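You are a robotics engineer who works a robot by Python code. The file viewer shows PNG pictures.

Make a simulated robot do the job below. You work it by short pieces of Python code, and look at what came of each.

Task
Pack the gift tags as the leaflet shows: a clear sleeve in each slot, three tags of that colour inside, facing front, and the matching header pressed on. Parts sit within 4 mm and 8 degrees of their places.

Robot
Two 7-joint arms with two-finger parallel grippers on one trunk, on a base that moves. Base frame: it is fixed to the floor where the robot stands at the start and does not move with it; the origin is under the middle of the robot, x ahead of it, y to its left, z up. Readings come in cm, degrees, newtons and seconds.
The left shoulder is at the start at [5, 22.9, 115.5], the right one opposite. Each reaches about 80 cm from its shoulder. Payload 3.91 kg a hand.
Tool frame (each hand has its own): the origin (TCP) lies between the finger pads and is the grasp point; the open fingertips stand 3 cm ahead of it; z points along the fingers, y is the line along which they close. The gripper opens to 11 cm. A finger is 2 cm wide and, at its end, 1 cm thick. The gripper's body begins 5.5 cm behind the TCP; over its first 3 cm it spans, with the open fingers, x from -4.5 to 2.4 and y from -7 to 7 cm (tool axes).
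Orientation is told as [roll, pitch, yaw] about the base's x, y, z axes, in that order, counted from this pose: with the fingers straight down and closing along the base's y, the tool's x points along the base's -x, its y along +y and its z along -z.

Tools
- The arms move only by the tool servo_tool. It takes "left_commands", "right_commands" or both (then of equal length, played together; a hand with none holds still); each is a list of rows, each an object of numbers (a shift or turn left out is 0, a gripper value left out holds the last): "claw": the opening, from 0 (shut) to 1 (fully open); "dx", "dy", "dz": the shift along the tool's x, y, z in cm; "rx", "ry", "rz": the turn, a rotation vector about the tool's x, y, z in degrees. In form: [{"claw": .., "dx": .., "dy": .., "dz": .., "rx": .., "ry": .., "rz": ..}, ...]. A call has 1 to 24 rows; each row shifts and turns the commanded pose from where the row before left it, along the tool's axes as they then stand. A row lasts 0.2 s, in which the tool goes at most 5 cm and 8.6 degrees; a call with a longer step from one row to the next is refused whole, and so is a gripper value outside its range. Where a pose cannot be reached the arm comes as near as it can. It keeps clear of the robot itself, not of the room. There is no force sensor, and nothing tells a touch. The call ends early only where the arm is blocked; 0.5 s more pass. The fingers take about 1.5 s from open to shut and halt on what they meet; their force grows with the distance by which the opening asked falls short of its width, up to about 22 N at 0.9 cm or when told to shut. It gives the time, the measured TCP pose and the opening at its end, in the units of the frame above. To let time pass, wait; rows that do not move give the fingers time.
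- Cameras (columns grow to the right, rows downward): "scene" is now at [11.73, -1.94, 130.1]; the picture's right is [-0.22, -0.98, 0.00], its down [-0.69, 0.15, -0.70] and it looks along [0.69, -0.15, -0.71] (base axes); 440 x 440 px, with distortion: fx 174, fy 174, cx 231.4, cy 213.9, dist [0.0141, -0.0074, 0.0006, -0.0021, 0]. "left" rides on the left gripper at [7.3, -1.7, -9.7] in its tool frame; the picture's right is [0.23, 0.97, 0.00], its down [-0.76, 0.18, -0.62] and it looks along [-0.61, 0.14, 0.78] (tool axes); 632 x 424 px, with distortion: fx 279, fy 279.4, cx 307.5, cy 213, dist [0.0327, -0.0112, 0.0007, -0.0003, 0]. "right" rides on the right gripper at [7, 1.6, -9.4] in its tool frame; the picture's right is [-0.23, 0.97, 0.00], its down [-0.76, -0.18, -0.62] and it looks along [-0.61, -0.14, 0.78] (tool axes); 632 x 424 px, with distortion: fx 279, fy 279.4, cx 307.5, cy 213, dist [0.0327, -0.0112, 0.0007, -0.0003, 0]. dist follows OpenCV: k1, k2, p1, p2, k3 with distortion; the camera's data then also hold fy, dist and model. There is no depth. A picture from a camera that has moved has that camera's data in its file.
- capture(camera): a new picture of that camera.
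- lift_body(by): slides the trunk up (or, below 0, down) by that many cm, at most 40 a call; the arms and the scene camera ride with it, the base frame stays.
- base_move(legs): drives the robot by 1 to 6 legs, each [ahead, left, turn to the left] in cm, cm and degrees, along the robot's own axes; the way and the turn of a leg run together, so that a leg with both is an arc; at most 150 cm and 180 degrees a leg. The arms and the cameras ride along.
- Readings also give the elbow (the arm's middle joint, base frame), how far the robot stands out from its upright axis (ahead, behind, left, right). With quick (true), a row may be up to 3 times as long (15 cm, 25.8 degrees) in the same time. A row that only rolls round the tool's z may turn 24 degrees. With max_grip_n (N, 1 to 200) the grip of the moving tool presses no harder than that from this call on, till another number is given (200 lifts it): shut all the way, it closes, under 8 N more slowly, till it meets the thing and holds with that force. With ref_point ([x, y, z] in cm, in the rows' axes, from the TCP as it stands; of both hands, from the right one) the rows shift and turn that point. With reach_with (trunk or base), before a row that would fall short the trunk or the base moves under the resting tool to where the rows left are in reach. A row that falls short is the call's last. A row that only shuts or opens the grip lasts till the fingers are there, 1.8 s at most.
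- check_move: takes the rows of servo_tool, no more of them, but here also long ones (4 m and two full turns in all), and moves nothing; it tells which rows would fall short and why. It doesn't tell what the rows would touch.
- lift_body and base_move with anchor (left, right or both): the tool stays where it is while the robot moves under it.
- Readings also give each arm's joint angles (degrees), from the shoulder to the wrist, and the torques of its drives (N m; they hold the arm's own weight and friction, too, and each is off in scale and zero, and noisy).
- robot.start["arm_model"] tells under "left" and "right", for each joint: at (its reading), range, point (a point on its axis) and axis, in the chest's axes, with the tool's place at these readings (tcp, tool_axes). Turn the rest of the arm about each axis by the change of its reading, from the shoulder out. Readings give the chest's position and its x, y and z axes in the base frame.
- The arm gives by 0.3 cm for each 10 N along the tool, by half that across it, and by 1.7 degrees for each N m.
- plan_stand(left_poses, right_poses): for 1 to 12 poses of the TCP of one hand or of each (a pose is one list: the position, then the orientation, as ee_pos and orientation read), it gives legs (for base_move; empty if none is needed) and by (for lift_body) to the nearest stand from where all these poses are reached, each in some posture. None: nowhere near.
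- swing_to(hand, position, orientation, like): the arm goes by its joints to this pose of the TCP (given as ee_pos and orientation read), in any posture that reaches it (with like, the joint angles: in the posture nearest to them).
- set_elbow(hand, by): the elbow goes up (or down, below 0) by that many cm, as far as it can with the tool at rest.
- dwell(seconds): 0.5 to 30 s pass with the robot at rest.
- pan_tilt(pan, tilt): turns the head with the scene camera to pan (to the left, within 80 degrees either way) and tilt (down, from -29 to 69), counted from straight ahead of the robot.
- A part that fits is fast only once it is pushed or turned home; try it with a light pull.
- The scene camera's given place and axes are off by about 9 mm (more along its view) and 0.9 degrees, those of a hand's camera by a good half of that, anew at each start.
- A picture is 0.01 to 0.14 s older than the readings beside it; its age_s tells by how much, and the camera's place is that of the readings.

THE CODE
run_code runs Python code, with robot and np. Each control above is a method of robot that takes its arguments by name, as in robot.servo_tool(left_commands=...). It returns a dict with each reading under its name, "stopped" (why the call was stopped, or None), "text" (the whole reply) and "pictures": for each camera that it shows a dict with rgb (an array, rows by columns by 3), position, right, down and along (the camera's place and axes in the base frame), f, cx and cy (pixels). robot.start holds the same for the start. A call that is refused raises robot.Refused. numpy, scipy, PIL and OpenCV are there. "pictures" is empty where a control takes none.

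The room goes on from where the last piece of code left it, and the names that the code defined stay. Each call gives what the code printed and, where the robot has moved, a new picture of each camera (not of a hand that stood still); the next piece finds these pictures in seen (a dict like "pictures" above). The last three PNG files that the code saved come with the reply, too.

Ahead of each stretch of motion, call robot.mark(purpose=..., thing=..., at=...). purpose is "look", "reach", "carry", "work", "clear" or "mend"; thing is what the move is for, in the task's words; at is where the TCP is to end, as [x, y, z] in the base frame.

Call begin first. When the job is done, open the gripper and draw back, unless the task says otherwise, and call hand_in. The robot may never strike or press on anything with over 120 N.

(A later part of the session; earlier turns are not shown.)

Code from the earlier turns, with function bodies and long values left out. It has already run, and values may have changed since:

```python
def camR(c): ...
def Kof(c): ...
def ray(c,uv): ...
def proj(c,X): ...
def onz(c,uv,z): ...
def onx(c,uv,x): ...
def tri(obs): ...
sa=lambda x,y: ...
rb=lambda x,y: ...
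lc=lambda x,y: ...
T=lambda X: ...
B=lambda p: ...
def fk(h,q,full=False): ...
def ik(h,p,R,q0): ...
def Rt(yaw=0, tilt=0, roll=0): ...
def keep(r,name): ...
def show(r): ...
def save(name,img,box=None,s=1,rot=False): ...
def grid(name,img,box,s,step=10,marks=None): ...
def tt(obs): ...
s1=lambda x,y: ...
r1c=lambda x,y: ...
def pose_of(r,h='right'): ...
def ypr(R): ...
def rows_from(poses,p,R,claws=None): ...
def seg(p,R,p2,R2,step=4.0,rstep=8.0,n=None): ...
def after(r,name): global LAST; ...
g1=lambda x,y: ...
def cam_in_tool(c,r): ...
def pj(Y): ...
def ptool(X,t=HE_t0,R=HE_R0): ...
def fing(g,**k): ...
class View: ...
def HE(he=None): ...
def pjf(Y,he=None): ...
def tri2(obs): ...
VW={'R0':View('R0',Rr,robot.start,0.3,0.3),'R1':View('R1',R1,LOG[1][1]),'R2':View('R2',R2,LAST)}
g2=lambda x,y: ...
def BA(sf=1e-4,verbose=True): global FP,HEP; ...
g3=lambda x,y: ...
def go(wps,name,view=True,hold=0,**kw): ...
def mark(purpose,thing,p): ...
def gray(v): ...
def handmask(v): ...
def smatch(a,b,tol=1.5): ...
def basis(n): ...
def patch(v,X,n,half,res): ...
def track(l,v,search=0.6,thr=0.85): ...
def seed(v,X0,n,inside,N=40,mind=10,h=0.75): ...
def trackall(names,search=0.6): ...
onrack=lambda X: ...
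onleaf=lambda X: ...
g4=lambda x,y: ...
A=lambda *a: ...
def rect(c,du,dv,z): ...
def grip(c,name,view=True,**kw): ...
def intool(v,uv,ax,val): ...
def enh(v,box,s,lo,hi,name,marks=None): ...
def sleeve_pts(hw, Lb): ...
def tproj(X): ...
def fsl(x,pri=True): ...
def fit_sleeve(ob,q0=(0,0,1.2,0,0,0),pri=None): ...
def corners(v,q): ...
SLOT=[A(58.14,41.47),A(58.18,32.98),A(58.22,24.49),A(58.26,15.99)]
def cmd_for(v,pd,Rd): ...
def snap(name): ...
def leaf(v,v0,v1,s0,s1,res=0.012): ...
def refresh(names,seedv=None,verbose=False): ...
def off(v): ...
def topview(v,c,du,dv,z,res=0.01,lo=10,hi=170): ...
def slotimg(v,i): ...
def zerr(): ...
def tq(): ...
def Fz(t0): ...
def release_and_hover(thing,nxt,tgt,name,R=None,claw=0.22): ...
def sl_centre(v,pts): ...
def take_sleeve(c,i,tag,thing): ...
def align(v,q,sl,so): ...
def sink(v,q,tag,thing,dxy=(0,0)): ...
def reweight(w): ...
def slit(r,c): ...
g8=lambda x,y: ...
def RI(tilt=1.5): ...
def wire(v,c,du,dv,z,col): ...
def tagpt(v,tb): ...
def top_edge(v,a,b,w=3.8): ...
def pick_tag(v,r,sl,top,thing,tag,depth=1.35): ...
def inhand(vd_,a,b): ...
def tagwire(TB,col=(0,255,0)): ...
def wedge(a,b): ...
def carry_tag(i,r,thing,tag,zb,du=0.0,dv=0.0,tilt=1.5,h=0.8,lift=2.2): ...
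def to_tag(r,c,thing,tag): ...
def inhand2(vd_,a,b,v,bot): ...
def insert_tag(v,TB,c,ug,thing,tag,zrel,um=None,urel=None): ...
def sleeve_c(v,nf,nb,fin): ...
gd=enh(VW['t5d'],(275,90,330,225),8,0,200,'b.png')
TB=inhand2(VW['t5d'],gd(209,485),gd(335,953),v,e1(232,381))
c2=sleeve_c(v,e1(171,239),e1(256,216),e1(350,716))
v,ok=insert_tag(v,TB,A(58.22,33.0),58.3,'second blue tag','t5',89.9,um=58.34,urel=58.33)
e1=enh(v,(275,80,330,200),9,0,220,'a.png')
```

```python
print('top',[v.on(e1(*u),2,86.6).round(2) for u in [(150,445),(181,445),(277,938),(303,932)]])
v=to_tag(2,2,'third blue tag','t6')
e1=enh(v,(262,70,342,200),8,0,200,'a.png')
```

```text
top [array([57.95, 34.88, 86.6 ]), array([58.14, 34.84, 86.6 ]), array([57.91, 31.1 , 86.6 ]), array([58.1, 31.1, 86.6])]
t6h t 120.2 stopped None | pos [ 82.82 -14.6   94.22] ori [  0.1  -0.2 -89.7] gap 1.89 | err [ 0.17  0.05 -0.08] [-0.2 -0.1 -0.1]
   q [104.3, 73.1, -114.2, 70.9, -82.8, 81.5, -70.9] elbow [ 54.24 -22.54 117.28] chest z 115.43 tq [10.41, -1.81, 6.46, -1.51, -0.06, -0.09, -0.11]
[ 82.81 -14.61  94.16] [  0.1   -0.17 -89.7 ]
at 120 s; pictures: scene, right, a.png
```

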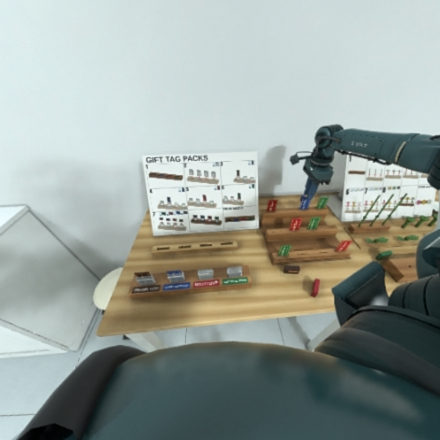

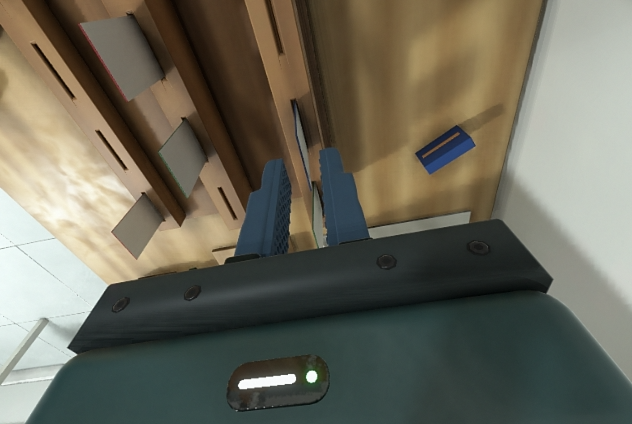

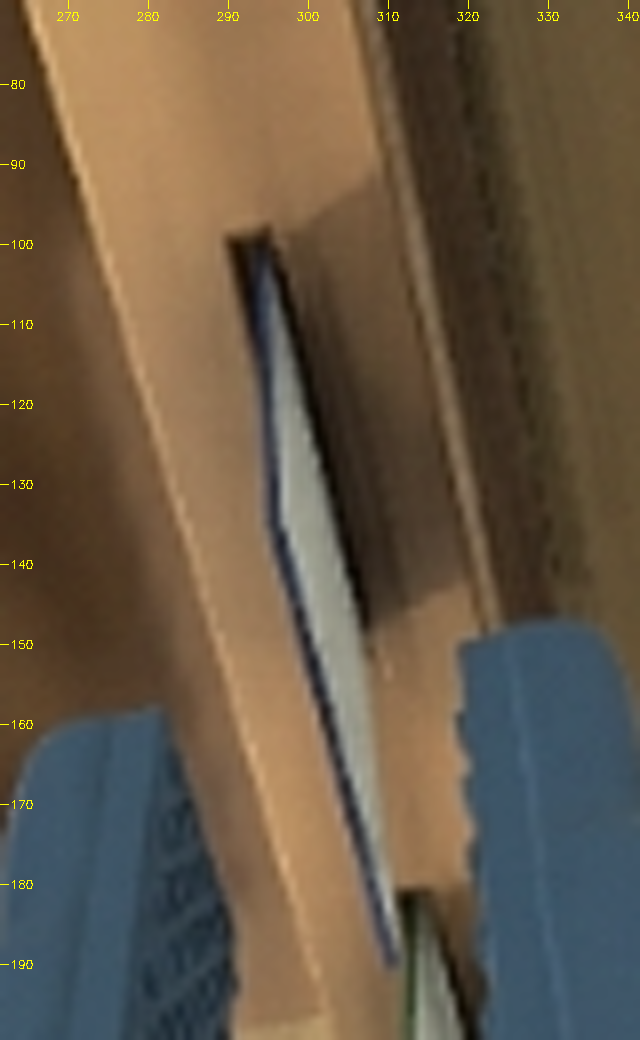

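```python
vg=pick_tag(v,2,[e1(224,234),e1(274,226)],[e1(273,522),e1(392,968)],'third blue tag','t6')
gd=enh(VW['t6d'],(275,90,330,225),8,0,200,'b.png')
v=carry_tag(1,2,'third blue tag','t6',9.15,du=0.22,dv=0.0,h=2.1,tilt=-1.2)
e1=enh(v,(275,65,330,175),10,0,220,'a.png')
```

```text
slit [[82.28, -12.57, 84.65], [82.72, -12.6, 84.65]] top [[82.77, -12.8, 90.5], [82.79, -16.53, 90.5]] width 3.73
move [-0.29 -0.05 -2.01]
t6d t 121.0 stopped None | pos [ 82.36 -14.56  92.16] ori [  0.1  -0.2 -89.7] gap 1.89 | err [ 0.01  0.14 -0.13] [-0.2 -0.1 -0.1]
   q [101.9, 73.5, -114.5, 71.6, -82.8, 78.6, -70.6] elbow [ 54.36 -22.37 116.58] chest z 115.43 tq [10.66, -1.43, 6.46, -1.65, -0.02, -0.11, -0.09]
t6g t 121.7 stopped None | pos [ 82.37 -14.57  92.17] ori [  0.2  -0.2 -89.7] gap 0.0 | err [ 0.02  0.13 -0.12] [-0.2 -0.2 -0.1]
   q [101.9, 73.5, -114.5, 71.6, -82.8, 78.6, -70.6] elbow [ 53.75 -22.61 116.89] chest z 115.43 tq [9.49, -1.51, 6.26, -1.67, 0.03, 0.05, -0.12]
t6p t 125.9 stopped None | pos [58.21 33.04 96.52] ori [  1.4  -0.  -89.9] gap 0.0 | err [-0.01  0.02 -0.03] [ 0.01 -0.2  -0.2 ]
   q [103.1, 18.7, -104.6, 102.7, -81.3, 77.8, 14.5] elbow [ 63.4    4.22 121.55] chest z 115.28 tq [13.01, 1.65, 6.91, -1.46, 0.03, -0.11, -0.21]
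t6p landmarks 35 tool [58.2  33.09 96.53] [  1.42   0.   -89.92]
at 126 s; pictures: scene, right, b.png, a.png
```

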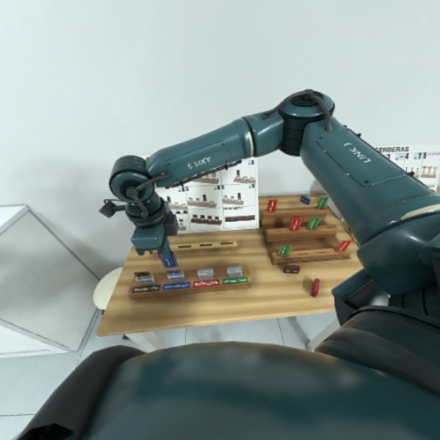

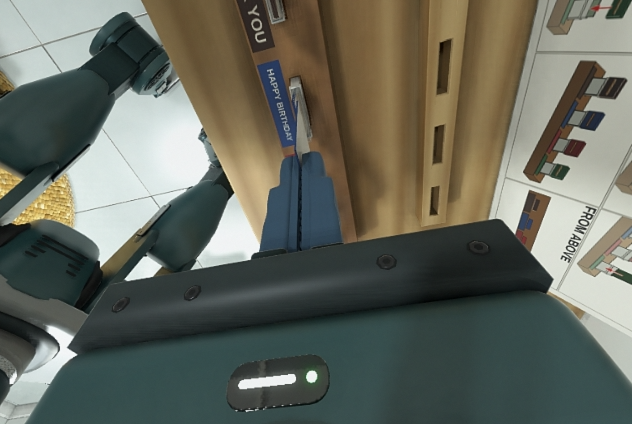

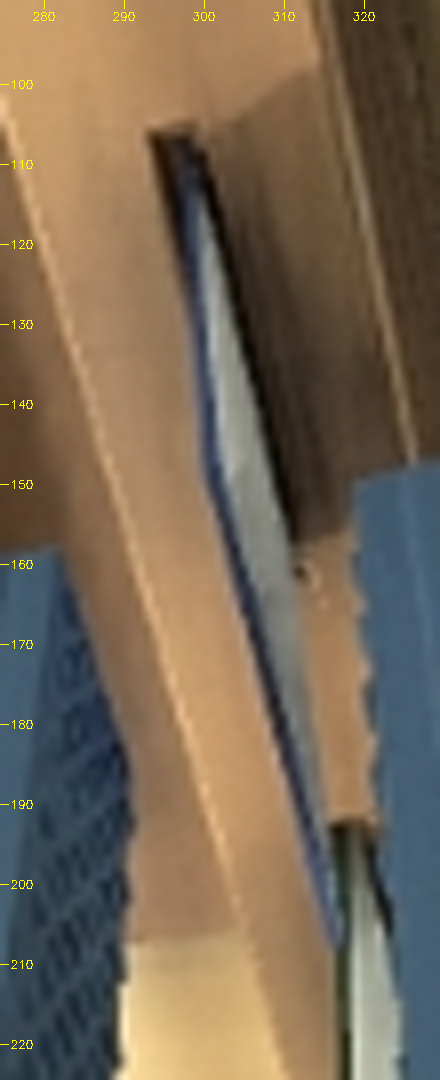

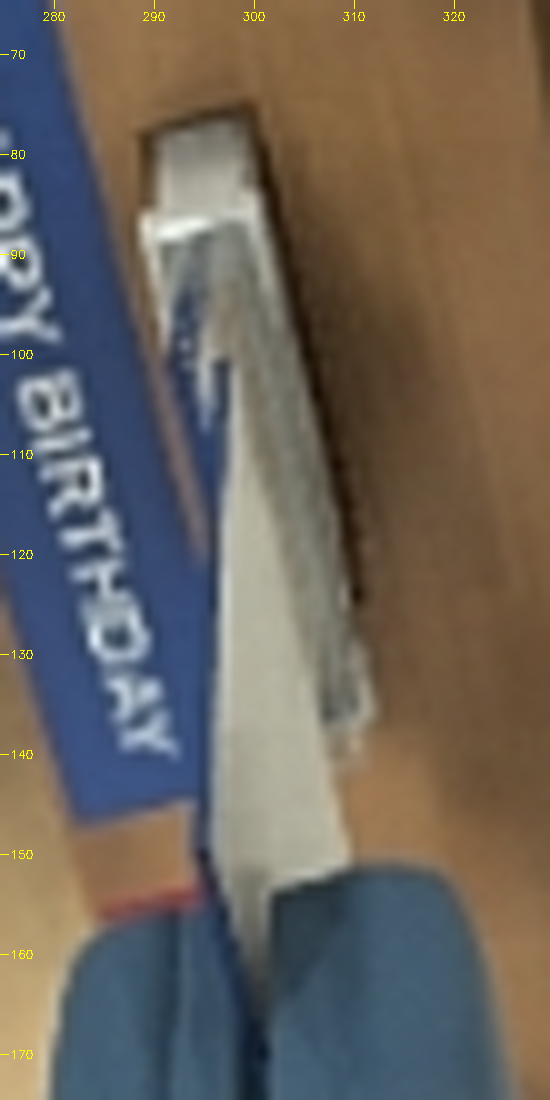

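```python
TB=inhand2(VW['t6d'],gd(209,475),gd(337,950),v,e1(224,358))
c2=sleeve_c(v,e1(159,242),e1(245,220),e1(340,720));print(c2)
v,ok=insert_tag(v,TB,A(58.21,33.0),58.33,'third blue tag','t6',89.9,um=58.38,urel=58.37)
e1=enh(v,(275,80,330,200),9,0,220,'a.png')
```

```text
in hand: near [1.91 0.27 1.63] far [-1.8   0.29  1.63]
bottom by top [1.94 0.   9.08] by picture [ 1.99 -0.03  9.08]
bead inner [[57.89, 35.06, 84.05], [58.59, 35.06, 84.05], [58.42, 30.91, 84.05]]
[58.24759954 32.98564128]
correction [-0.04 -0.19 -1.87]
t6q t 127.0 stopped None | pos [58.18 32.82 94.57] ori [  1.4  -0.  -89.9] gap 0.0 | err [-0.   -0.01 -0.1 ] [ 0.01 -0.2  -0.2 ]
   q [101.4, 18.9, -105.9, 103.1, -83.4, 76.2, 14.9] elbow [ 63.22   3.98 120.78] chest z 115.28 tq [13.6, 1.34, 6.63, -1.89, -0.12, -0.15, -0.13]
t6q landmarks 28 tool [58.21 32.8  94.61] [ 1.400e+00 -2.000e-02 -8.987e+01]
residual [-0.07  0.1   0.02] same grip 0.971
t6i t 128.1 stopped None | pos [58.1  32.9  93.72] ori [  1.4  -0.  -89.9] gap 0.0 | err [-0.02 -0.02  0.03] [ 0.01 -0.2  -0.2 ]
   q [100.4, 18.5, -106.6, 102.9, -84.5, 75.4, 15.2] elbow [ 63.24   4.26 119.62] chest z 115.28 tq [13.1, 0.94, 6.35, -1.84, -0.06, -0.1, -0.08]
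t6i landmarks 24 tool [58.14 32.91 93.73] [ 1.410e+00  3.000e-02 -8.985e+01]
entered [58.33 34.88 84.66] F 1.3 z 0.13 same grip 0.972
t6j t 129.4 stopped None | pos [58.16 32.94 89.72] ori [  1.4  -0.  -89.9] gap 0.0 | err [ 0.    0.05 -0.14] [ 0.01 -0.2  -0.2 ]
   q [96.5, 17.7, -109.3, 101.8, -88.7, 72.2, 15.9] elbow [ 63.47   4.79 117.95] chest z 115.28 tq [13.02, 0.5, 6.25, -1.28, -0.03, -0.14, -0.11]
down F 1.6 z -0.04 same grip 0.924
t6o t 129.9 stopped None | pos [58.14 32.94 89.71] ori [  1.4   0.1 -89.6] gap 1.5 | err [-0.02  0.04 -0.15] [ 0.11 -0.2   0.1 ]
   q [96.5, 17.7, -109.3, 101.8, -88.7, 72.2, 15.6] elbow [ 63.47   4.79 117.95] chest z 115.28 tq [12.82, 0.8, 7.07, -1.64, 0.03, -0.04, -0.13]
t6c t 130.7 stopped None | pos [58.08 32.9  91.17] ori [  1.4   0.1 -89.6] gap 1.5 | err [-0.08  0.01 -0.09] [ 0.11 -0.2   0.1 ]
   q [97.8, 18.1, -108.2, 102.5, -87.4, 73.4, 15.6] elbow [ 63.28   4.82 118.8 ] chest z 115.28 tq [13.2, 1.03, 6.52, -1.51, 0.04, 0.01, -0.22]
t6c landmarks 16 tool [58.06 32.87 91.18] [  1.38   0.11 -89.6 ]
at 131 s; pictures: scene, right, a.png
```

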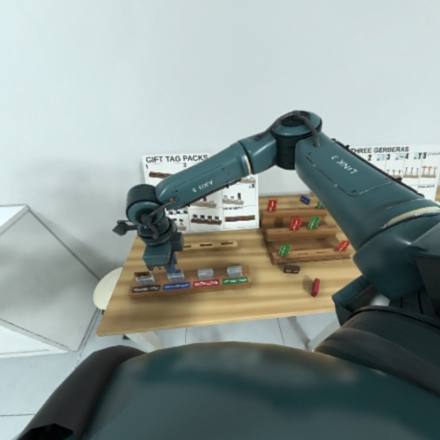

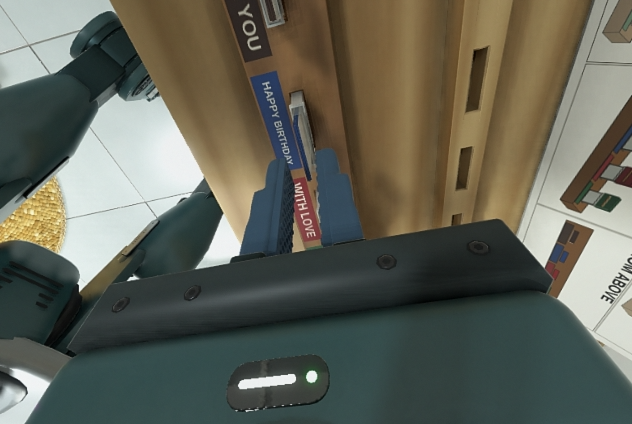

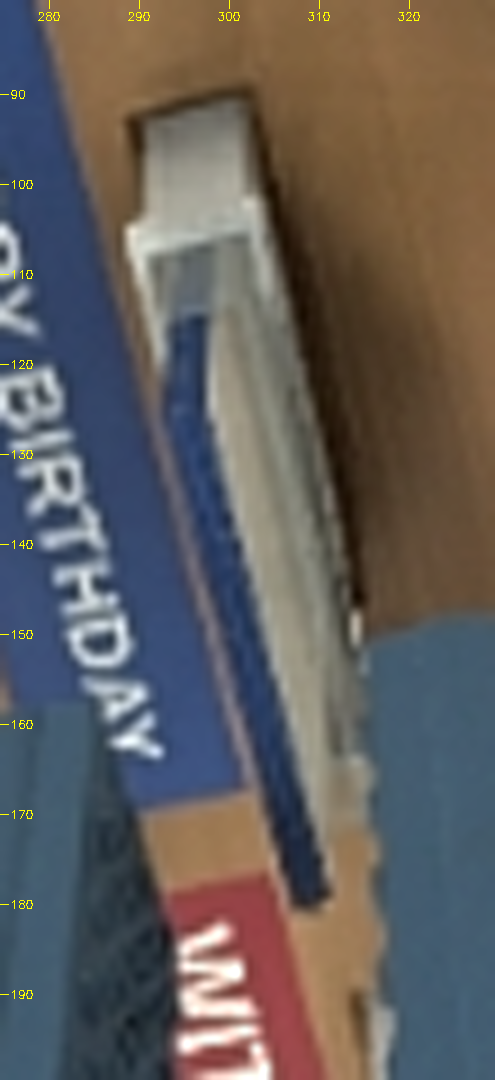

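```python
print('top',[v.on(e1(*u),2,86.6).round(2) for u in [(163,420),(210,415),(292,912),(331,903)]])
ROWU=[64.28,73.35,82.35]
v=to_tag(1,1,'first red tag','t7')
e1=enh(v,(262,70,342,200),8,0,200,'a.png')
```

```text
top [array([57.96, 34.85, 86.6 ]), array([58.25, 34.81, 86.6 ]), array([57.96, 31.15, 86.6 ]), array([58.25, 31.16, 86.6 ])]
t7h t 133.6 stopped None | pos [73.56 -7.85 92.22] ori [ -0.2   0.  -89.4] gap 1.88 | err [ 0.13 -0.05  0.02] [-0.   0.2  0.2]
   q [104.2, 83.2, -113.3, 101.6, -90.2, 80.8, -49.4] elbow [ 49.97 -25.71 116.23] chest z 115.44 tq [7.75, -1.84, 6.64, -0.75, -0.03, 0.01, -0.11]
[73.56 -7.88 92.24] [-1.600e-01 -2.000e-02 -8.943e+01]
at 134 s; pictures: scene, right, a.png
```

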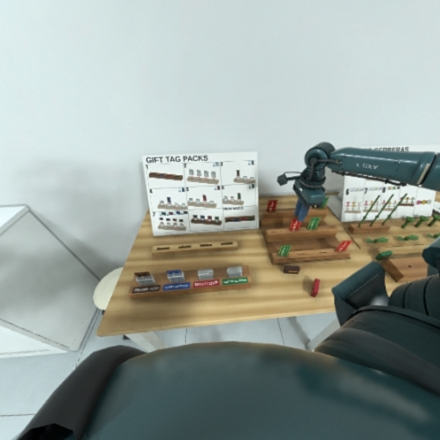

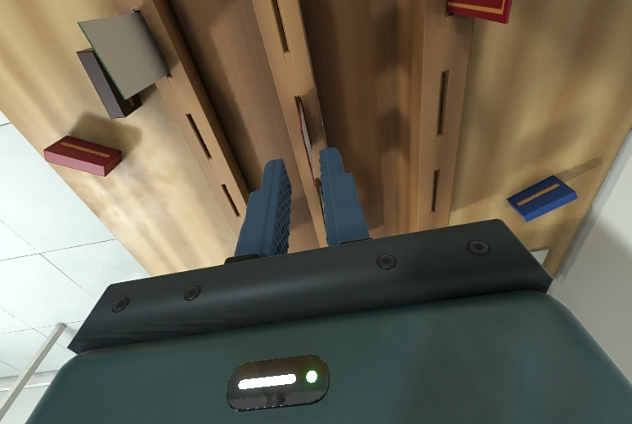

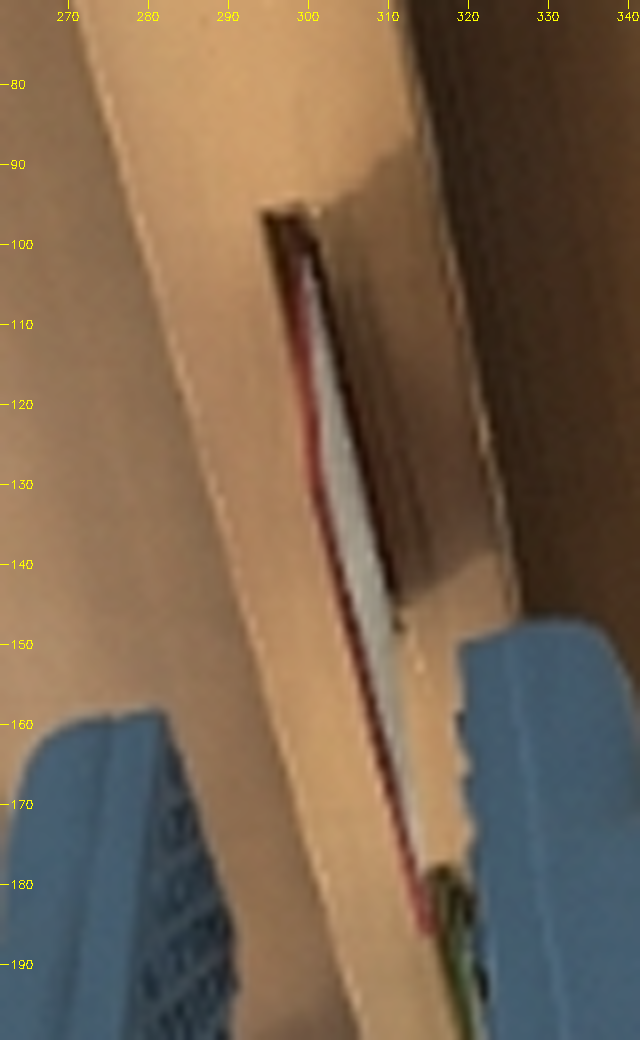

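```python
vg=pick_tag(v,1,[e1(259,211),e1(309,202)],[e1(316,485),e1(428,938)],'first red tag','t7')
gd=enh(VW['t7d'],(275,90,330,225),8,0,200,'b.png')
SLOT[2]=A(58.25,24.55)
v=carry_tag(2,1,'first red tag','t7',9.15,du=0.0,dv=0.0,h=0.9)
e1=enh(v,(275,65,330,175),10,0,220,'a.png')
```

```text
slit [[73.3, -5.74, 82.55], [73.74, -5.76, 82.55]] top [[73.81, -5.94, 88.4], [73.84, -9.69, 88.4]] width 3.75
move [-0.02  0.06 -2.19]
t7d t 134.5 stopped None | pos [73.48 -7.91 89.95] ori [ -0.2   0.  -89.4] gap 1.88 | err [ 0.07 -0.17 -0.06] [-0.   0.2  0.2]
   q [101.4, 82.4, -114.4, 100.9, -91.0, 77.0, -49.2] elbow [ 50.33 -25.8  115.89] chest z 115.44 tq [7.89, -1.38, 6.8, -0.82, -0.02, -0.08, -0.21]
t7g t 135.0 stopped None | pos [73.47 -7.91 89.95] ori [ -0.2   0.  -89.4] gap 0.02 | err [ 0.06 -0.17 -0.06] [-0.   0.2  0.2]
   q [101.4, 82.4, -114.4, 100.9, -91.0, 77.0, -49.2] elbow [ 50.33 -25.8  115.89] chest z 115.44 tq [8.34, -2.12, 6.49, -1.14, 0.03, -0.14, -0.14]
t7p t 138.4 stopped None | pos [58.4  24.45 95.25] ori [ -1.2  -0.2 -89.7] gap 0.01 | err [-0.09 -0.1  -0.1 ] [-0.21 -0.3   0.  ]
   q [104.9, 34.3, -108.7, 116.1, -82.0, 75.5, 11.3] elbow [ 63.04  -3.87 121.46] chest z 115.27 tq [12.03, 0.58, 6.58, -1.5, -0.07, -0.15, -0.21]
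t7p landmarks 18 tool [58.53 24.47 95.27] [ -1.16  -0.17 -89.69]
at 138 s; pictures: scene, right, b.png, a.png
```

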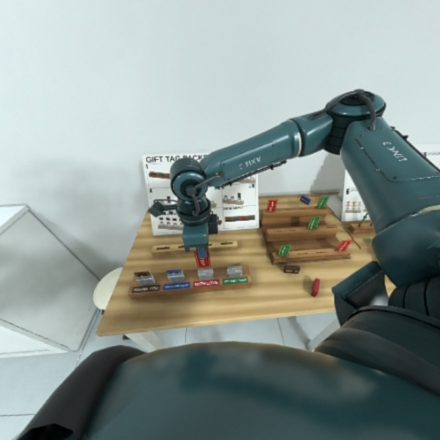

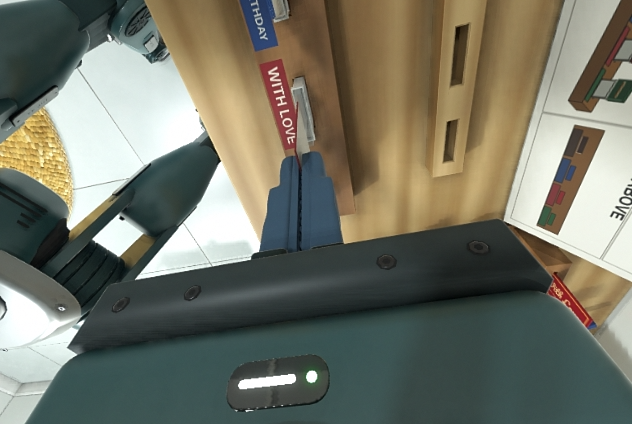

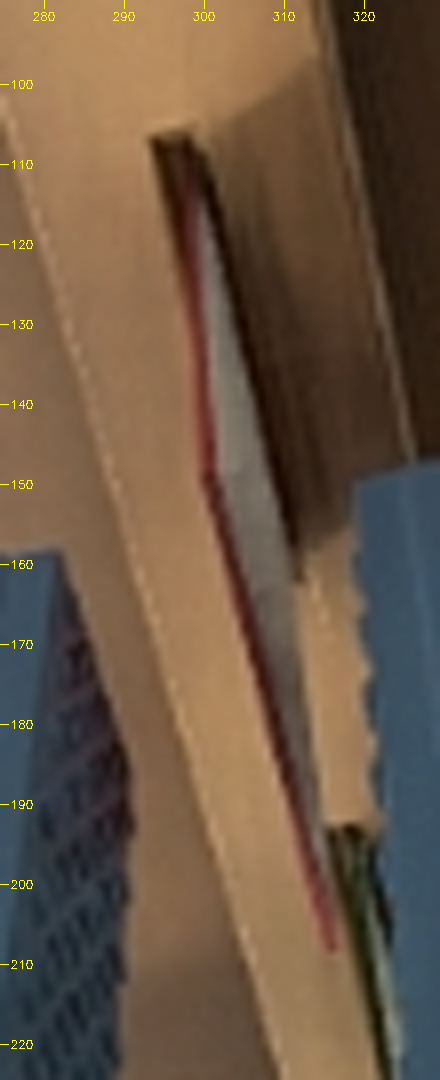

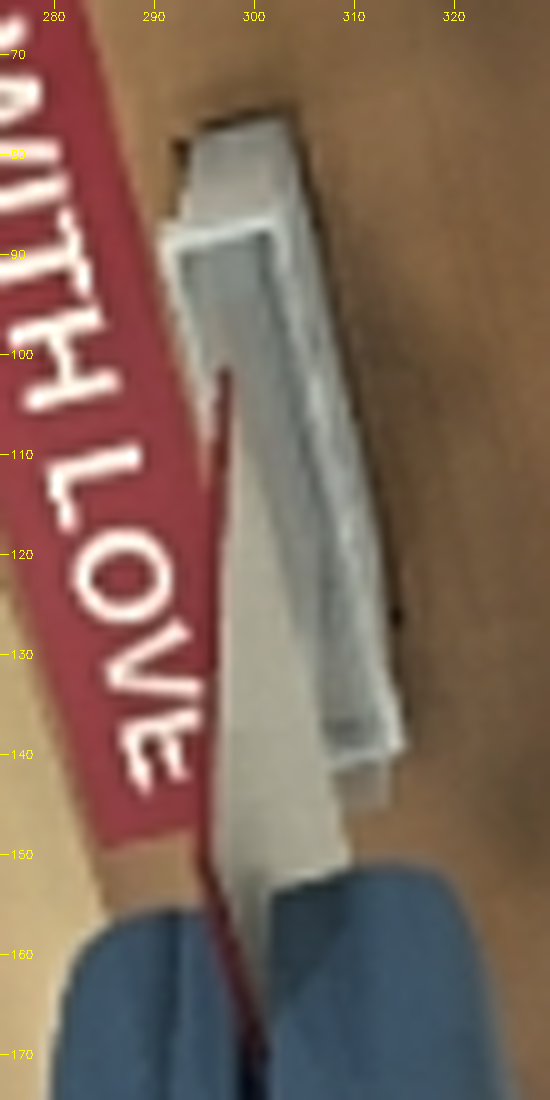

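```python
TB=inhand2(VW['t7d'],gd(208,474),gd(332,952),v,e1(224,364))
c3=sleeve_c(v,e1(179,254),e1(267,231),e1(360,748));print(c3)
v,ok=insert_tag(v,TB,c3,c3[0],'first red tag','t7',88.6,urel=c3[0]+0.02)
e1=enh(v,(275,80,330,200),9,0,220,'a.png')
```

```text
in hand: near [1.93 0.27 1.6 ] far [-1.79  0.26  1.6 ]
bottom by top [1.93 0.   9.05] by picture [ 1.96 -0.03  9.05]
bead inner [[57.92, 26.59, 84.05], [58.6, 26.61, 84.05], [58.42, 22.51, 84.05]]
[58.27196356 24.55664036]
correction [-0.02 -0.05 -0.68]
t7q t 139.0 stopped None | pos [58.46 24.48 94.65] ori [ -1.1  -0.1 -89.6] gap 0.01 | err [-0.01 -0.02 -0.02] [-0.11 -0.4   0.1 ]
   q [104.2, 34.3, -109.2, 116.1, -82.8, 75.0, 11.4] elbow [ 62.85  -4.4  121.25] chest z 115.27 tq [11.99, -0.08, 5.97, -1.78, -0.02, -0.15, -0.13]
t7q landmarks 18 tool [58.54 24.46 94.76] [ -1.11  -0.12 -89.62]
residual [-0.05  0.04 -0.16] same grip 0.995
t7i t 140.1 stopped None | pos [58.45 24.59 93.54] ori [ -1.1  -0.1 -89.6] gap 0.01 | err [0.02 0.06 0.03] [-0.11 -0.4   0.1 ]
   q [102.9, 33.8, -109.9, 115.8, -84.4, 74.0, 11.8] elbow [ 63.28  -3.89 120.6 ] chest z 115.27 tq [12.04, -0.17, 6.54, -2.06, -0.06, -0.11, -0.13]
t7i landmarks 17 tool [58.47 24.54 93.58] [ -1.12  -0.11 -89.62]
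entered [58.25 26.47 84.53] F -1.0 z 0.05 same grip 0.948
t7j t 141.7 stopped None | pos [58.36 24.45 88.49] ori [ -1.1  -0.1 -89.6] gap 0.01 | err [-0.11 -0.03 -0.04] [-0.11 -0.4   0.1 ]
   q [97.9, 32.6, -114.2, 114.5, -90.9, 69.0, 13.1] elbow [ 63.52  -3.32 118.23] chest z 115.31 tq [12.45, -0.07, 6.08, -0.9, 0.02, -0.09, -0.11]
down F -1.0 z -0.02 same grip 0.971
t7o t 142.3 stopped None | pos [58.36 24.45 88.49] ori [ -1.1  -0.1 -89.6] gap 1.48 | err [-0.11 -0.03 -0.04] [-0.11 -0.4   0.1 ]
   q [97.9, 32.6, -114.2, 114.5, -90.9, 69.0, 13.1] elbow [ 63.52  -3.32 118.23] chest z 115.31 tq [11.85, 0.28, 6.02, -0.72, 0.03, -0.07, -0.19]
t7c t 143.3 stopped None | pos [58.43 24.45 91.23] ori [ -1.1  -0.1 -89.6] gap 1.48 | err [-0.04 -0.02  0.  ] [-0.11 -0.4   0.1 ]
   q [100.7, 33.3, -111.8, 115.6, -87.4, 71.8, 12.6] elbow [ 63.1   -3.99 119.7 ] chest z 115.31 tq [11.61, 0.04, 5.91, -1.49, -0.06, -0.07, -0.14]
t7c landmarks 13 tool [58.38 24.47 91.3 ] [ -1.14  -0.13 -89.63]
at 143 s; pictures: scene, right, a.png
```

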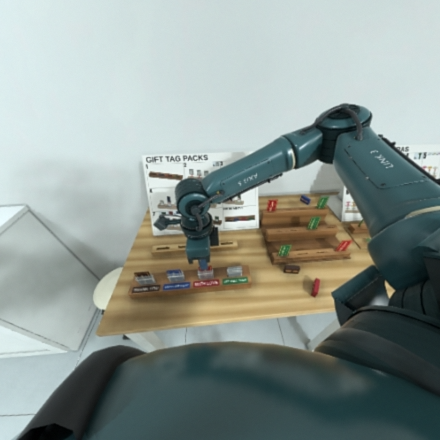

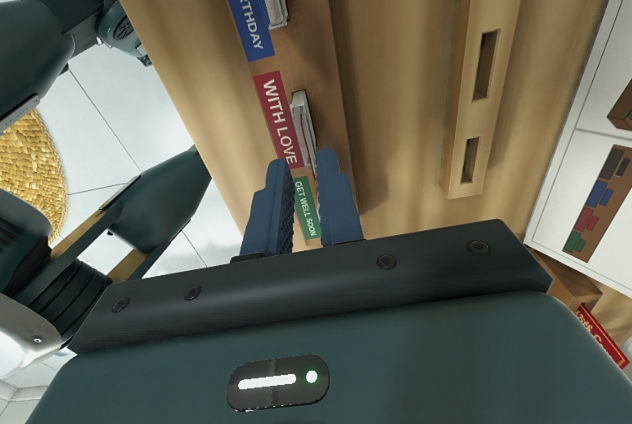

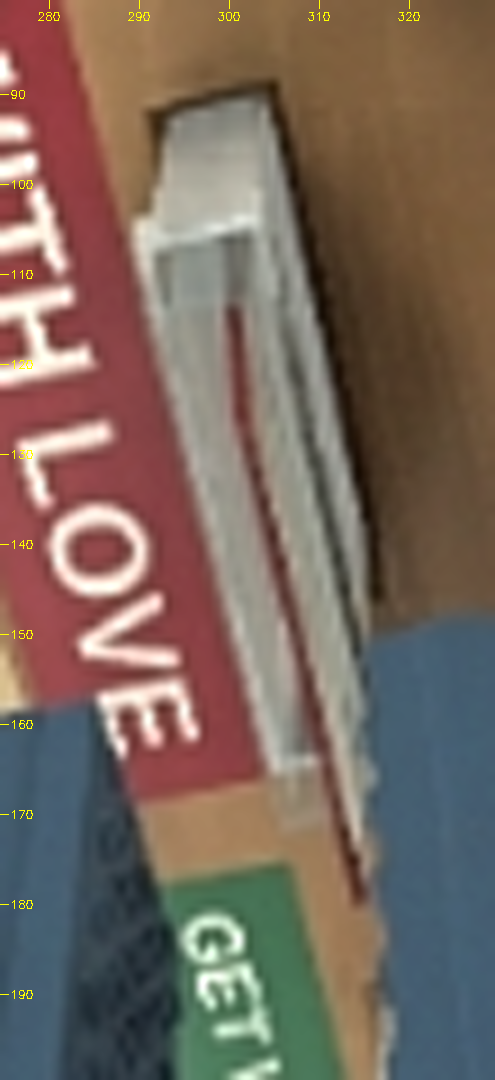

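```python
print('top',[v.on(e1(*u),2,86.6).round(2) for u in [(241,410),(361,906)]],sleeve_c(v,e1(155,251),e1(248,229),e1(300,756)))
v=to_tag(0,3,'second red tag','t8')
e1=enh(v,(262,70,342,200),8,0,200,'a.png')
```

```text
bead inner [[57.94, 26.61, 84.05], [58.61, 26.62, 84.05], [58.08, 22.5, 84.05]]
top [array([58.56, 26.34, 86.6 ]), array([58.56, 22.59, 86.6 ])] [58.28508701 24.55791504]
t8h t 146.1 stopped None | pos [ 64.52 -21.39  89.9 ] ori [  0.1  -0.2 -89.5] gap 1.88 | err [ 0.03  0.11 -0.2 ] [-0.2 -0.1  0.1]
   q [109.8, 112.3, -114.4, 108.8, -99.0, 86.8, -69.2] elbow [ 36.11 -30.56 110.72] chest z 115.03 tq [1.84, -3.65, 6.97, -0.22, -0.02, -0.03, -0.08]
[ 64.53 -21.4   89.95] [ 6.000e-02 -1.500e-01 -8.953e+01]
at 146 s; pictures: scene, right, a.png
```

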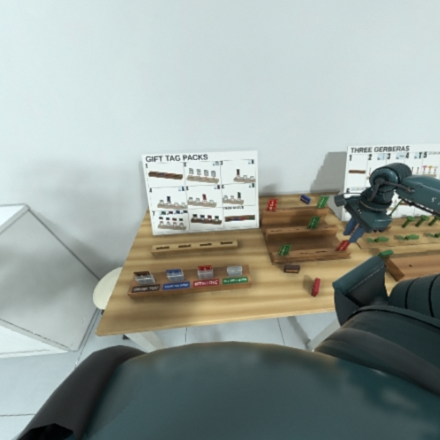

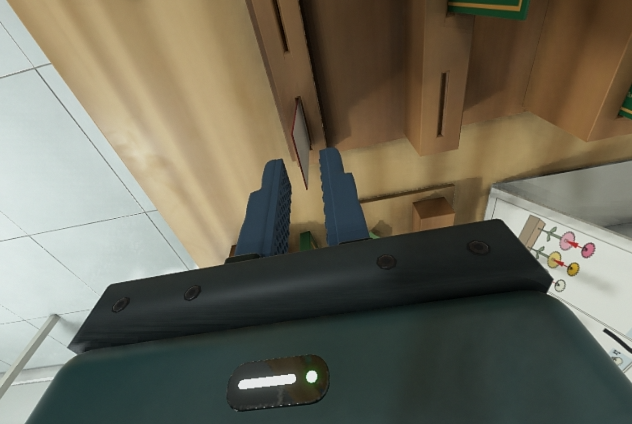

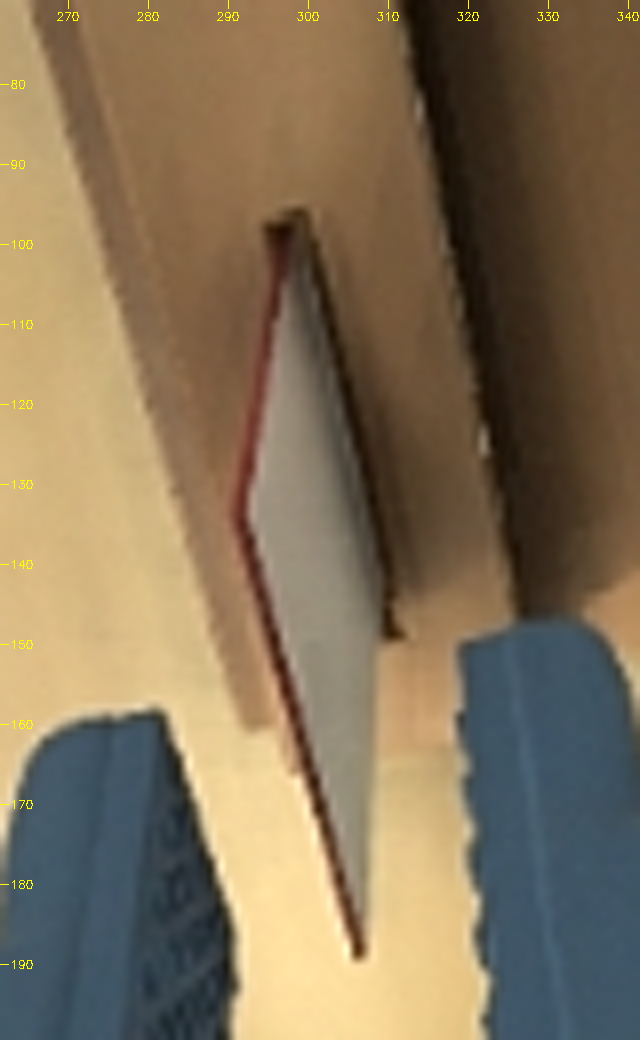

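```python
vg=pick_tag(v,0,[e1(260,222),e1(309,206)],[e1(240,517),e1(360,961)],'second red tag','t8')
gd=enh(VW['t8d'],(275,90,330,225),8,0,200,'b.png')
v=carry_tag(2,0,'second red tag','t8',9.15,du=-0.08,dv=0.0,h=2.1)
e1=enh(v,(275,65,330,175),10,0,220,'a.png')
```

```text
slit [[64.31, -19.32, 80.45], [64.76, -19.29, 80.45]] top [[64.27, -19.5, 86.3], [64.28, -23.19, 86.3]] width 3.69
move [ 0.03  0.06 -2.  ]
t8d t 146.9 stopped None | pos [ 64.46 -21.44  88.02] ori [  0.2  -0.2 -89.5] gap 1.88 | err [-0.06  0.   -0.08] [-0.2 -0.2  0.1]
   q [108.5, 111.6, -117.2, 108.1, -99.6, 82.8, -68.7] elbow [ 36.34 -30.53 111.19] chest z 115.03 tq [2.3, -3.41, 6.68, -0.4, 0.01, -0.1, -0.15]
t8g t 147.7 stopped None | pos [ 64.46 -21.45  88.02] ori [  0.2  -0.2 -89.5] gap 0.0 | err [-0.06 -0.01 -0.08] [-0.2 -0.2  0.1]
   q [108.5, 111.6, -117.2, 108.1, -99.6, 82.8, -68.7] elbow [ 36.34 -30.53 111.19] chest z 115.03 tq [2.87, -2.84, 6.8, -0.21, -0.02, -0.02, -0.17]
t8p t 151.2 stopped None | pos [58.53 24.69 96.47] ori [ -1.1   0.  -89.6] gap 0.0 | err [ 0.12  0.14 -0.08] [-0.01 -0.4   0.1 ]
   q [104.8, 34.6, -106.1, 116.1, -81.1, 77.8, 11.3] elbow [ 62.83  -4.36 121.37] chest z 115.1 tq [11.72, 0.31, 6.48, -1.23, -0.05, -0.15, -0.17]
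t8p landmarks 21 tool [58.41 24.68 96.46] [-1.190e+00 -2.000e-02 -8.962e+01]
at 151 s; pictures: scene, right, b.png, a.png
```

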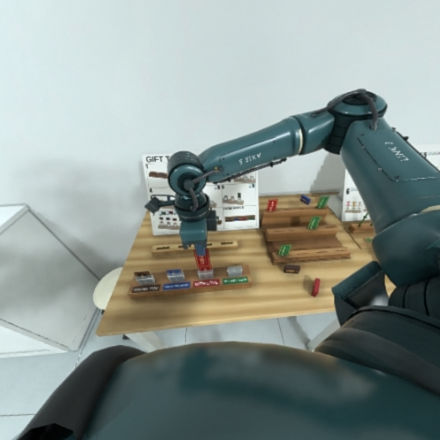

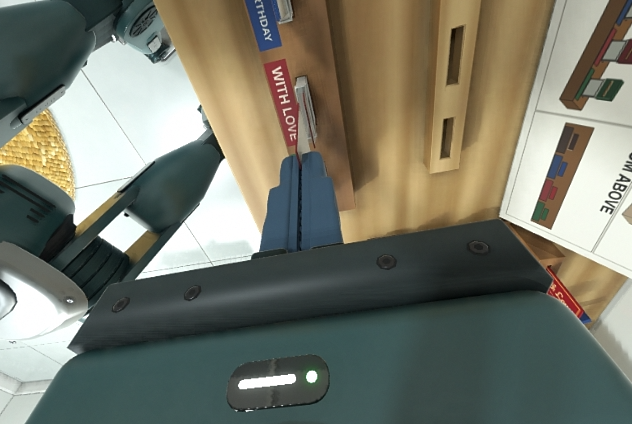

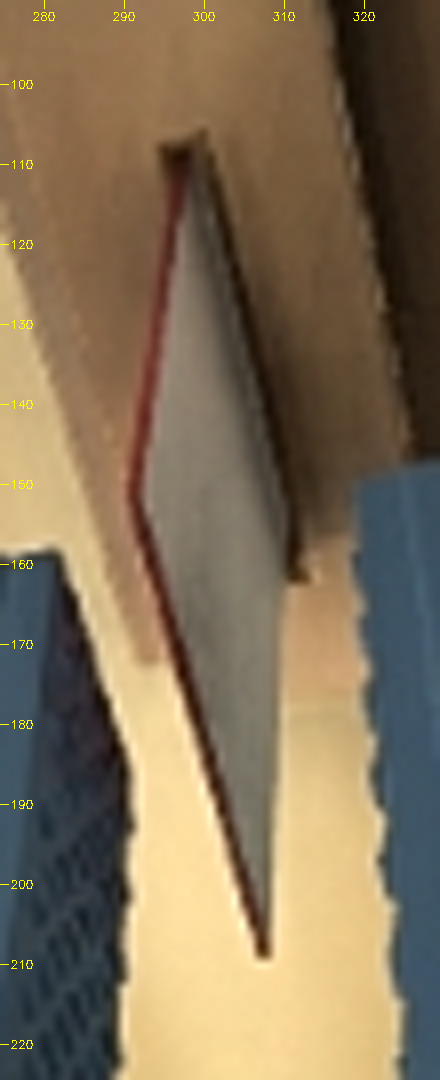

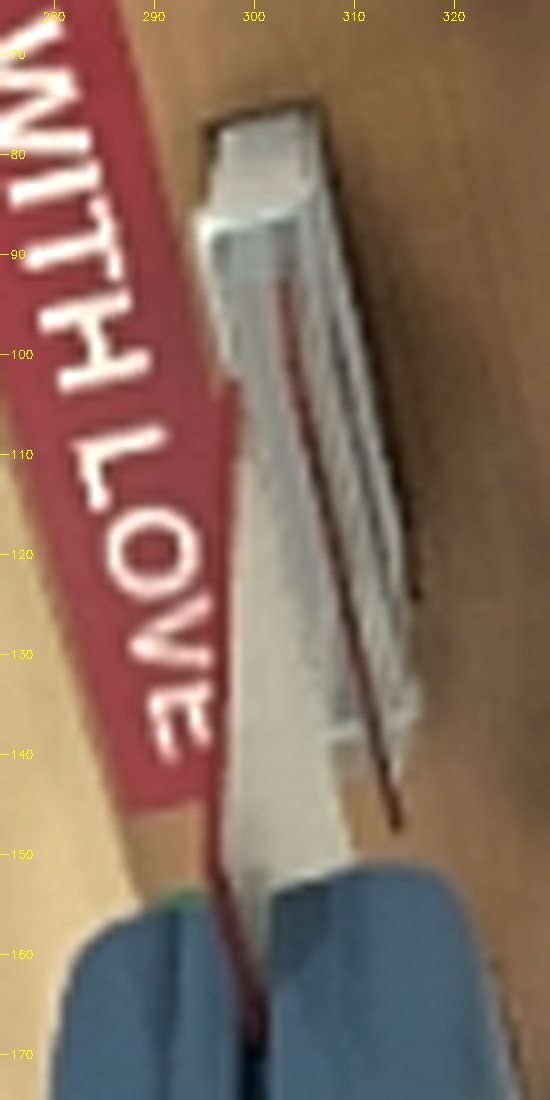

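```python
TB=inhand2(VW['t8d'],gd(133,497),gd(264,959),v,e1(235,379))
c3b=sleeve_c(v,e1(212,238),e1(298,216),e1(360,728));print(c3b,'first',v.on(e1(398,832),2,86.6).round(2))
v,ok=insert_tag(v,TB,A(58.28,24.56),58.22,'second red tag','t8',89.9,um=58.17,urel=58.22)
e1=enh(v,(275,80,330,200),9,0,220,'a.png')
```

```text
in hand: near [ 1.81 -0.23  1.76] far [-1.86 -0.25  1.76]
bottom by top [1.86 0.   9.21] by picture [1.79 0.   9.21]
bead inner [[57.94, 26.59, 84.05], [58.64, 26.6, 84.05], [58.23, 22.42, 84.05]]
[58.2999136  24.50701511] first [58.58 22.6  86.6 ]
correction [-0.05 -0.04 -1.72]
t8q t 152.1 stopped None | pos [58.31 24.5  94.6 ] ori [ -1.1   0.  -89.5] gap 0.0 | err [-0.05 -0.01 -0.23] [-0.01 -0.4   0.2 ]
   q [102.9, 34.5, -107.4, 116.5, -83.6, 76.2, 11.9] elbow [ 63.03  -4.34 120.38] chest z 115.1 tq [11.52, 0.51, 6.23, -2.13, -0.02, -0.13, -0.14]
t8q landmarks 18 tool [58.28 24.52 94.69] [-1.130e+00 -1.000e-02 -8.954e+01]
residual [0.14 0.08 0.06] same grip 0.982
t8i t 153.2 stopped None | pos [58.35 24.52 93.63] ori [ -1.1   0.1 -89.5] gap 0.0 | err [-0.13 -0.06 -0.26] [ 0.09 -0.4   0.2 ]
   q [101.8, 34.4, -108.1, 116.2, -84.9, 75.4, 11.9] elbow [ 63.18  -4.47 120.1 ] chest z 115.1 tq [12.1, 0.65, 6.28, -1.44, -0.04, -0.08, -0.08]
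t8i landmarks 18 tool [58.4  24.53 93.78] [-1.100e+00  7.000e-02 -8.952e+01]
entered [58.21 26.36 84.58] F -1.0 z -0.03 same grip 0.977
t8j t 154.4 stopped None | pos [58.34 24.7  89.85] ori [ -1.1   0.1 -89.5] gap 0.0 | err [-0.15  0.06 -0.16] [ 0.09 -0.4   0.2 ]
   q [98.9, 32.9, -111.8, 114.9, -89.0, 71.3, 12.7] elbow [ 63.28  -3.44 118.4 ] chest z 115.03 tq [11.8, 1.24, 6.19, -1.38, 0.04, -0.07, -0.12]
down F -0.5 z 0.07 same grip 0.966
t8o t 155.0 stopped None | pos [58.35 24.68 89.85] ori [ -1.1   0.1 -89.6] gap 1.51 | err [-0.13  0.05 -0.16] [ 0.09 -0.4   0.1 ]
   q [98.9, 32.9, -111.8, 114.9, -89.0, 71.3, 12.7] elbow [ 63.28  -3.44 118.4 ] chest z 115.03 tq [12.32, -0.11, 6.31, -1.15, 0.04, -0.07, -0.12]
t8c t 155.6 stopped None | pos [58.42 24.73 91.23] ori [ -1.1   0.  -89.5] gap 1.51 | err [-0.06  0.09 -0.18] [-0.01 -0.4   0.2 ]
   q [100.2, 33.4, -110.7, 115.2, -87.3, 72.7, 12.2] elbow [ 63.54  -3.63 118.93] chest z 115.03 tq [11.86, 0.66, 6.62, -0.91, 0.17, -0.03, -0.16]
t8c landmarks 12 tool [58.54 24.67 91.18] [-1.140e+00 -1.000e-02 -8.953e+01]
at 156 s; pictures: scene, right, a.png
```

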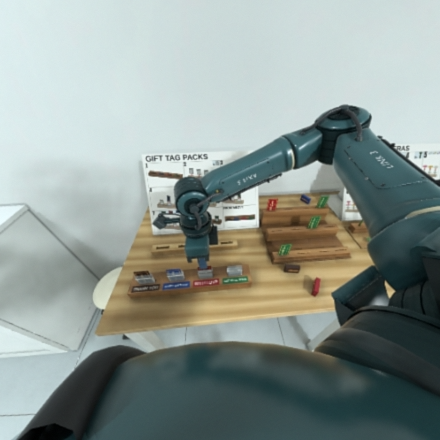

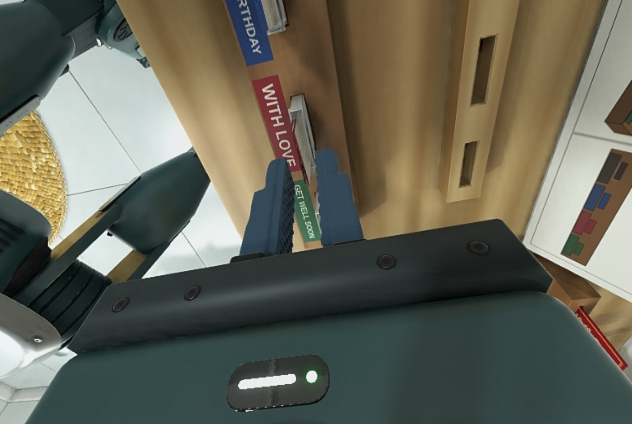

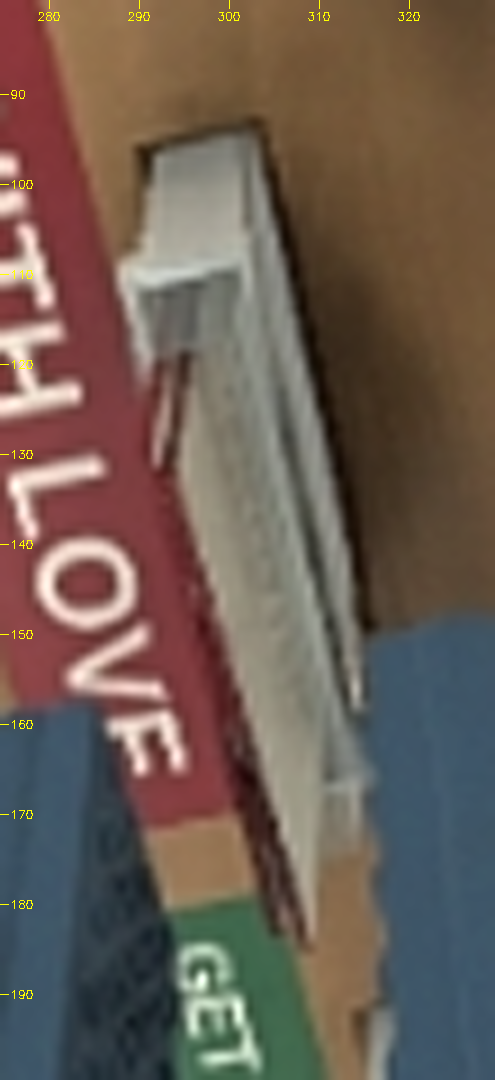

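```python
print('top',[v.on(e1(*u),2,86.6).round(2) for u in [(146,450),(170,468),(278,938),(307,950)]],sleeve_c(v,e1(138,289),e1(236,266),e1(345,778)))
ROWU=[64.28,73.4,82.4]
v=to_tag(2,0,'third red tag','t9')
e1=enh(v,(262,70,342,200),8,0,200,'a.png')
```

```text
bead inner [[57.92, 26.63, 84.05], [58.64, 26.64, 84.05], [58.56, 22.51, 84.05]]
top [array([58.08, 26.47, 86.6 ]), array([58.2 , 26.32, 86.6 ]), array([58.1 , 22.74, 86.6 ]), array([58.28, 22.6 , 86.6 ])] [58.28988519 24.5747588 ]
t9h t 158.1 stopped None | pos [82.41 -1.03 94.31] ori [  0.2   0.  -89.4] gap 1.9 | err [ 0.01 -0.07  0.01] [ 0.  -0.2  0.2]
   q [102.4, 62.0, -111.6, 79.3, -82.3, 80.6, -52.0] elbow [ 57.85 -18.2  117.91] chest z 115.19 tq [12.31, -0.94, 6.55, -1.58, -0.12, -0.15, -0.09]
[82.43 -1.05 94.3 ] [ 1.300e-01  2.000e-02 -8.945e+01]
at 158 s; pictures: scene, right, a.png
```

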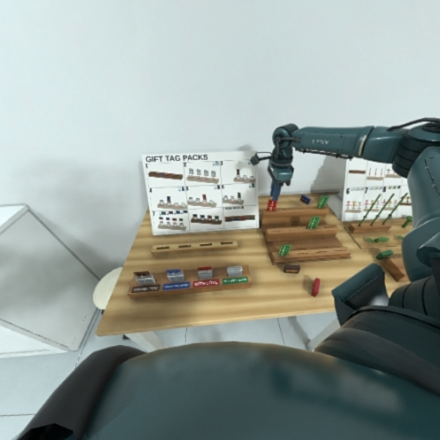

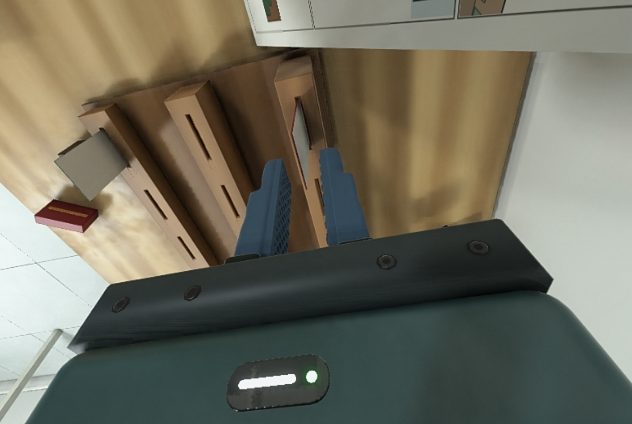

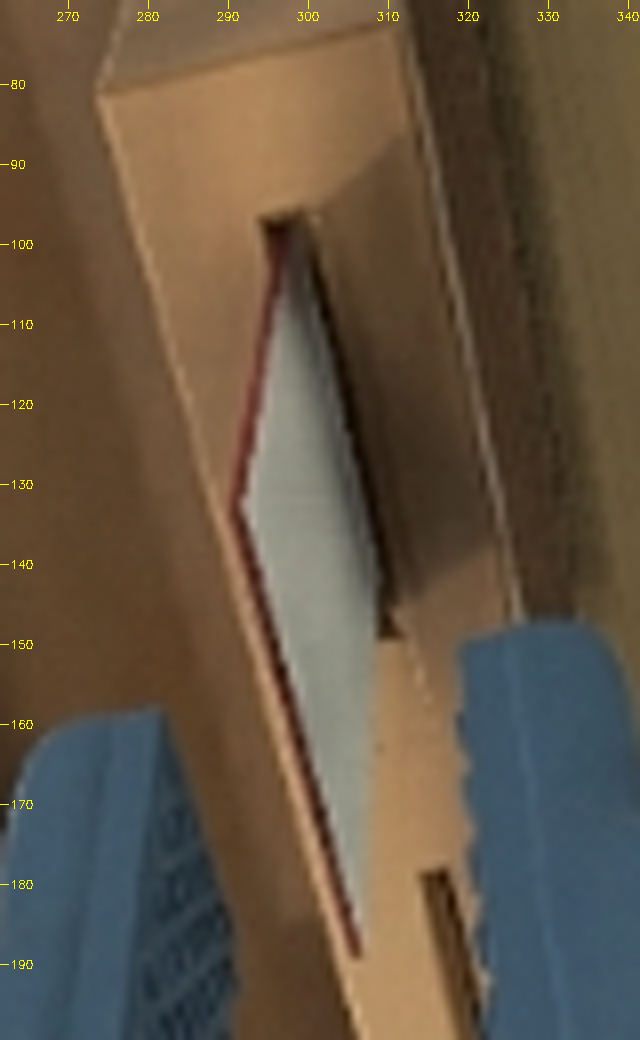

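```python
vg=pick_tag(v,2,[e1(257,217),e1(307,206)],[e1(236,503),e1(358,959)],'third red tag','t9')
gd=enh(VW['t9d'],(275,90,330,225),8,0,200,'b.png')
v=carry_tag(2,2,'third red tag','t9',9.15,du=0.25,dv=0.0,h=2.1,tilt=-0.8)
e1=enh(v,(275,65,330,175),10,0,220,'a.png')
```

```text
slit [[82.19, 1.06, 84.65], [82.64, 1.05, 84.65]] top [[82.15, 0.89, 90.5], [82.16, -2.91, 90.5]] width 3.8
move [ 0.01  0.05 -2.15]
t9d t 158.9 stopped None | pos [82.35 -0.87 92.11] ori [  0.2   0.  -89.4] gap 1.9 | err [-0.06  0.05 -0.04] [ 0.  -0.2  0.2]
   q [99.7, 61.6, -111.9, 79.1, -82.9, 77.7, -51.7] elbow [ 58.23 -17.92 117.36] chest z 115.19 tq [12.03, -0.76, 6.5, -1.5, -0.01, -0.14, -0.08]
t9g t 159.7 stopped None | pos [82.36 -0.88 92.12] ori [  0.3   0.  -89.4] gap 0.0 | err [-0.05  0.04 -0.03] [ 0.  -0.3  0.2]
   q [99.7, 61.6, -112.0, 79.1, -83.0, 77.7, -51.7] elbow [ 58.23 -17.92 117.36] chest z 115.18 tq [11.92, -0.64, 6.63, -1.55, 0.05, 0.02, -0.1]
t9p t 162.9 stopped None | pos [58.22 24.54 96.36] ori [  0.8  -0.1 -89.7] gap 0.0 | err [-0.15 -0.01 -0.19] [-0.1 -0.   0. ]
   q [106.5, 34.2, -107.8, 117.6, -82.3, 76.7, 13.1] elbow [ 62.87  -4.11 122.4 ] chest z 115.16 tq [11.52, 0.71, 5.92, -1.9, -0.06, -0.15, -0.22]
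t9p landmarks 24 tool [58.28 24.52 96.44] [  0.81  -0.1  -89.62]
at 163 s; pictures: scene, right, b.png, a.png
```

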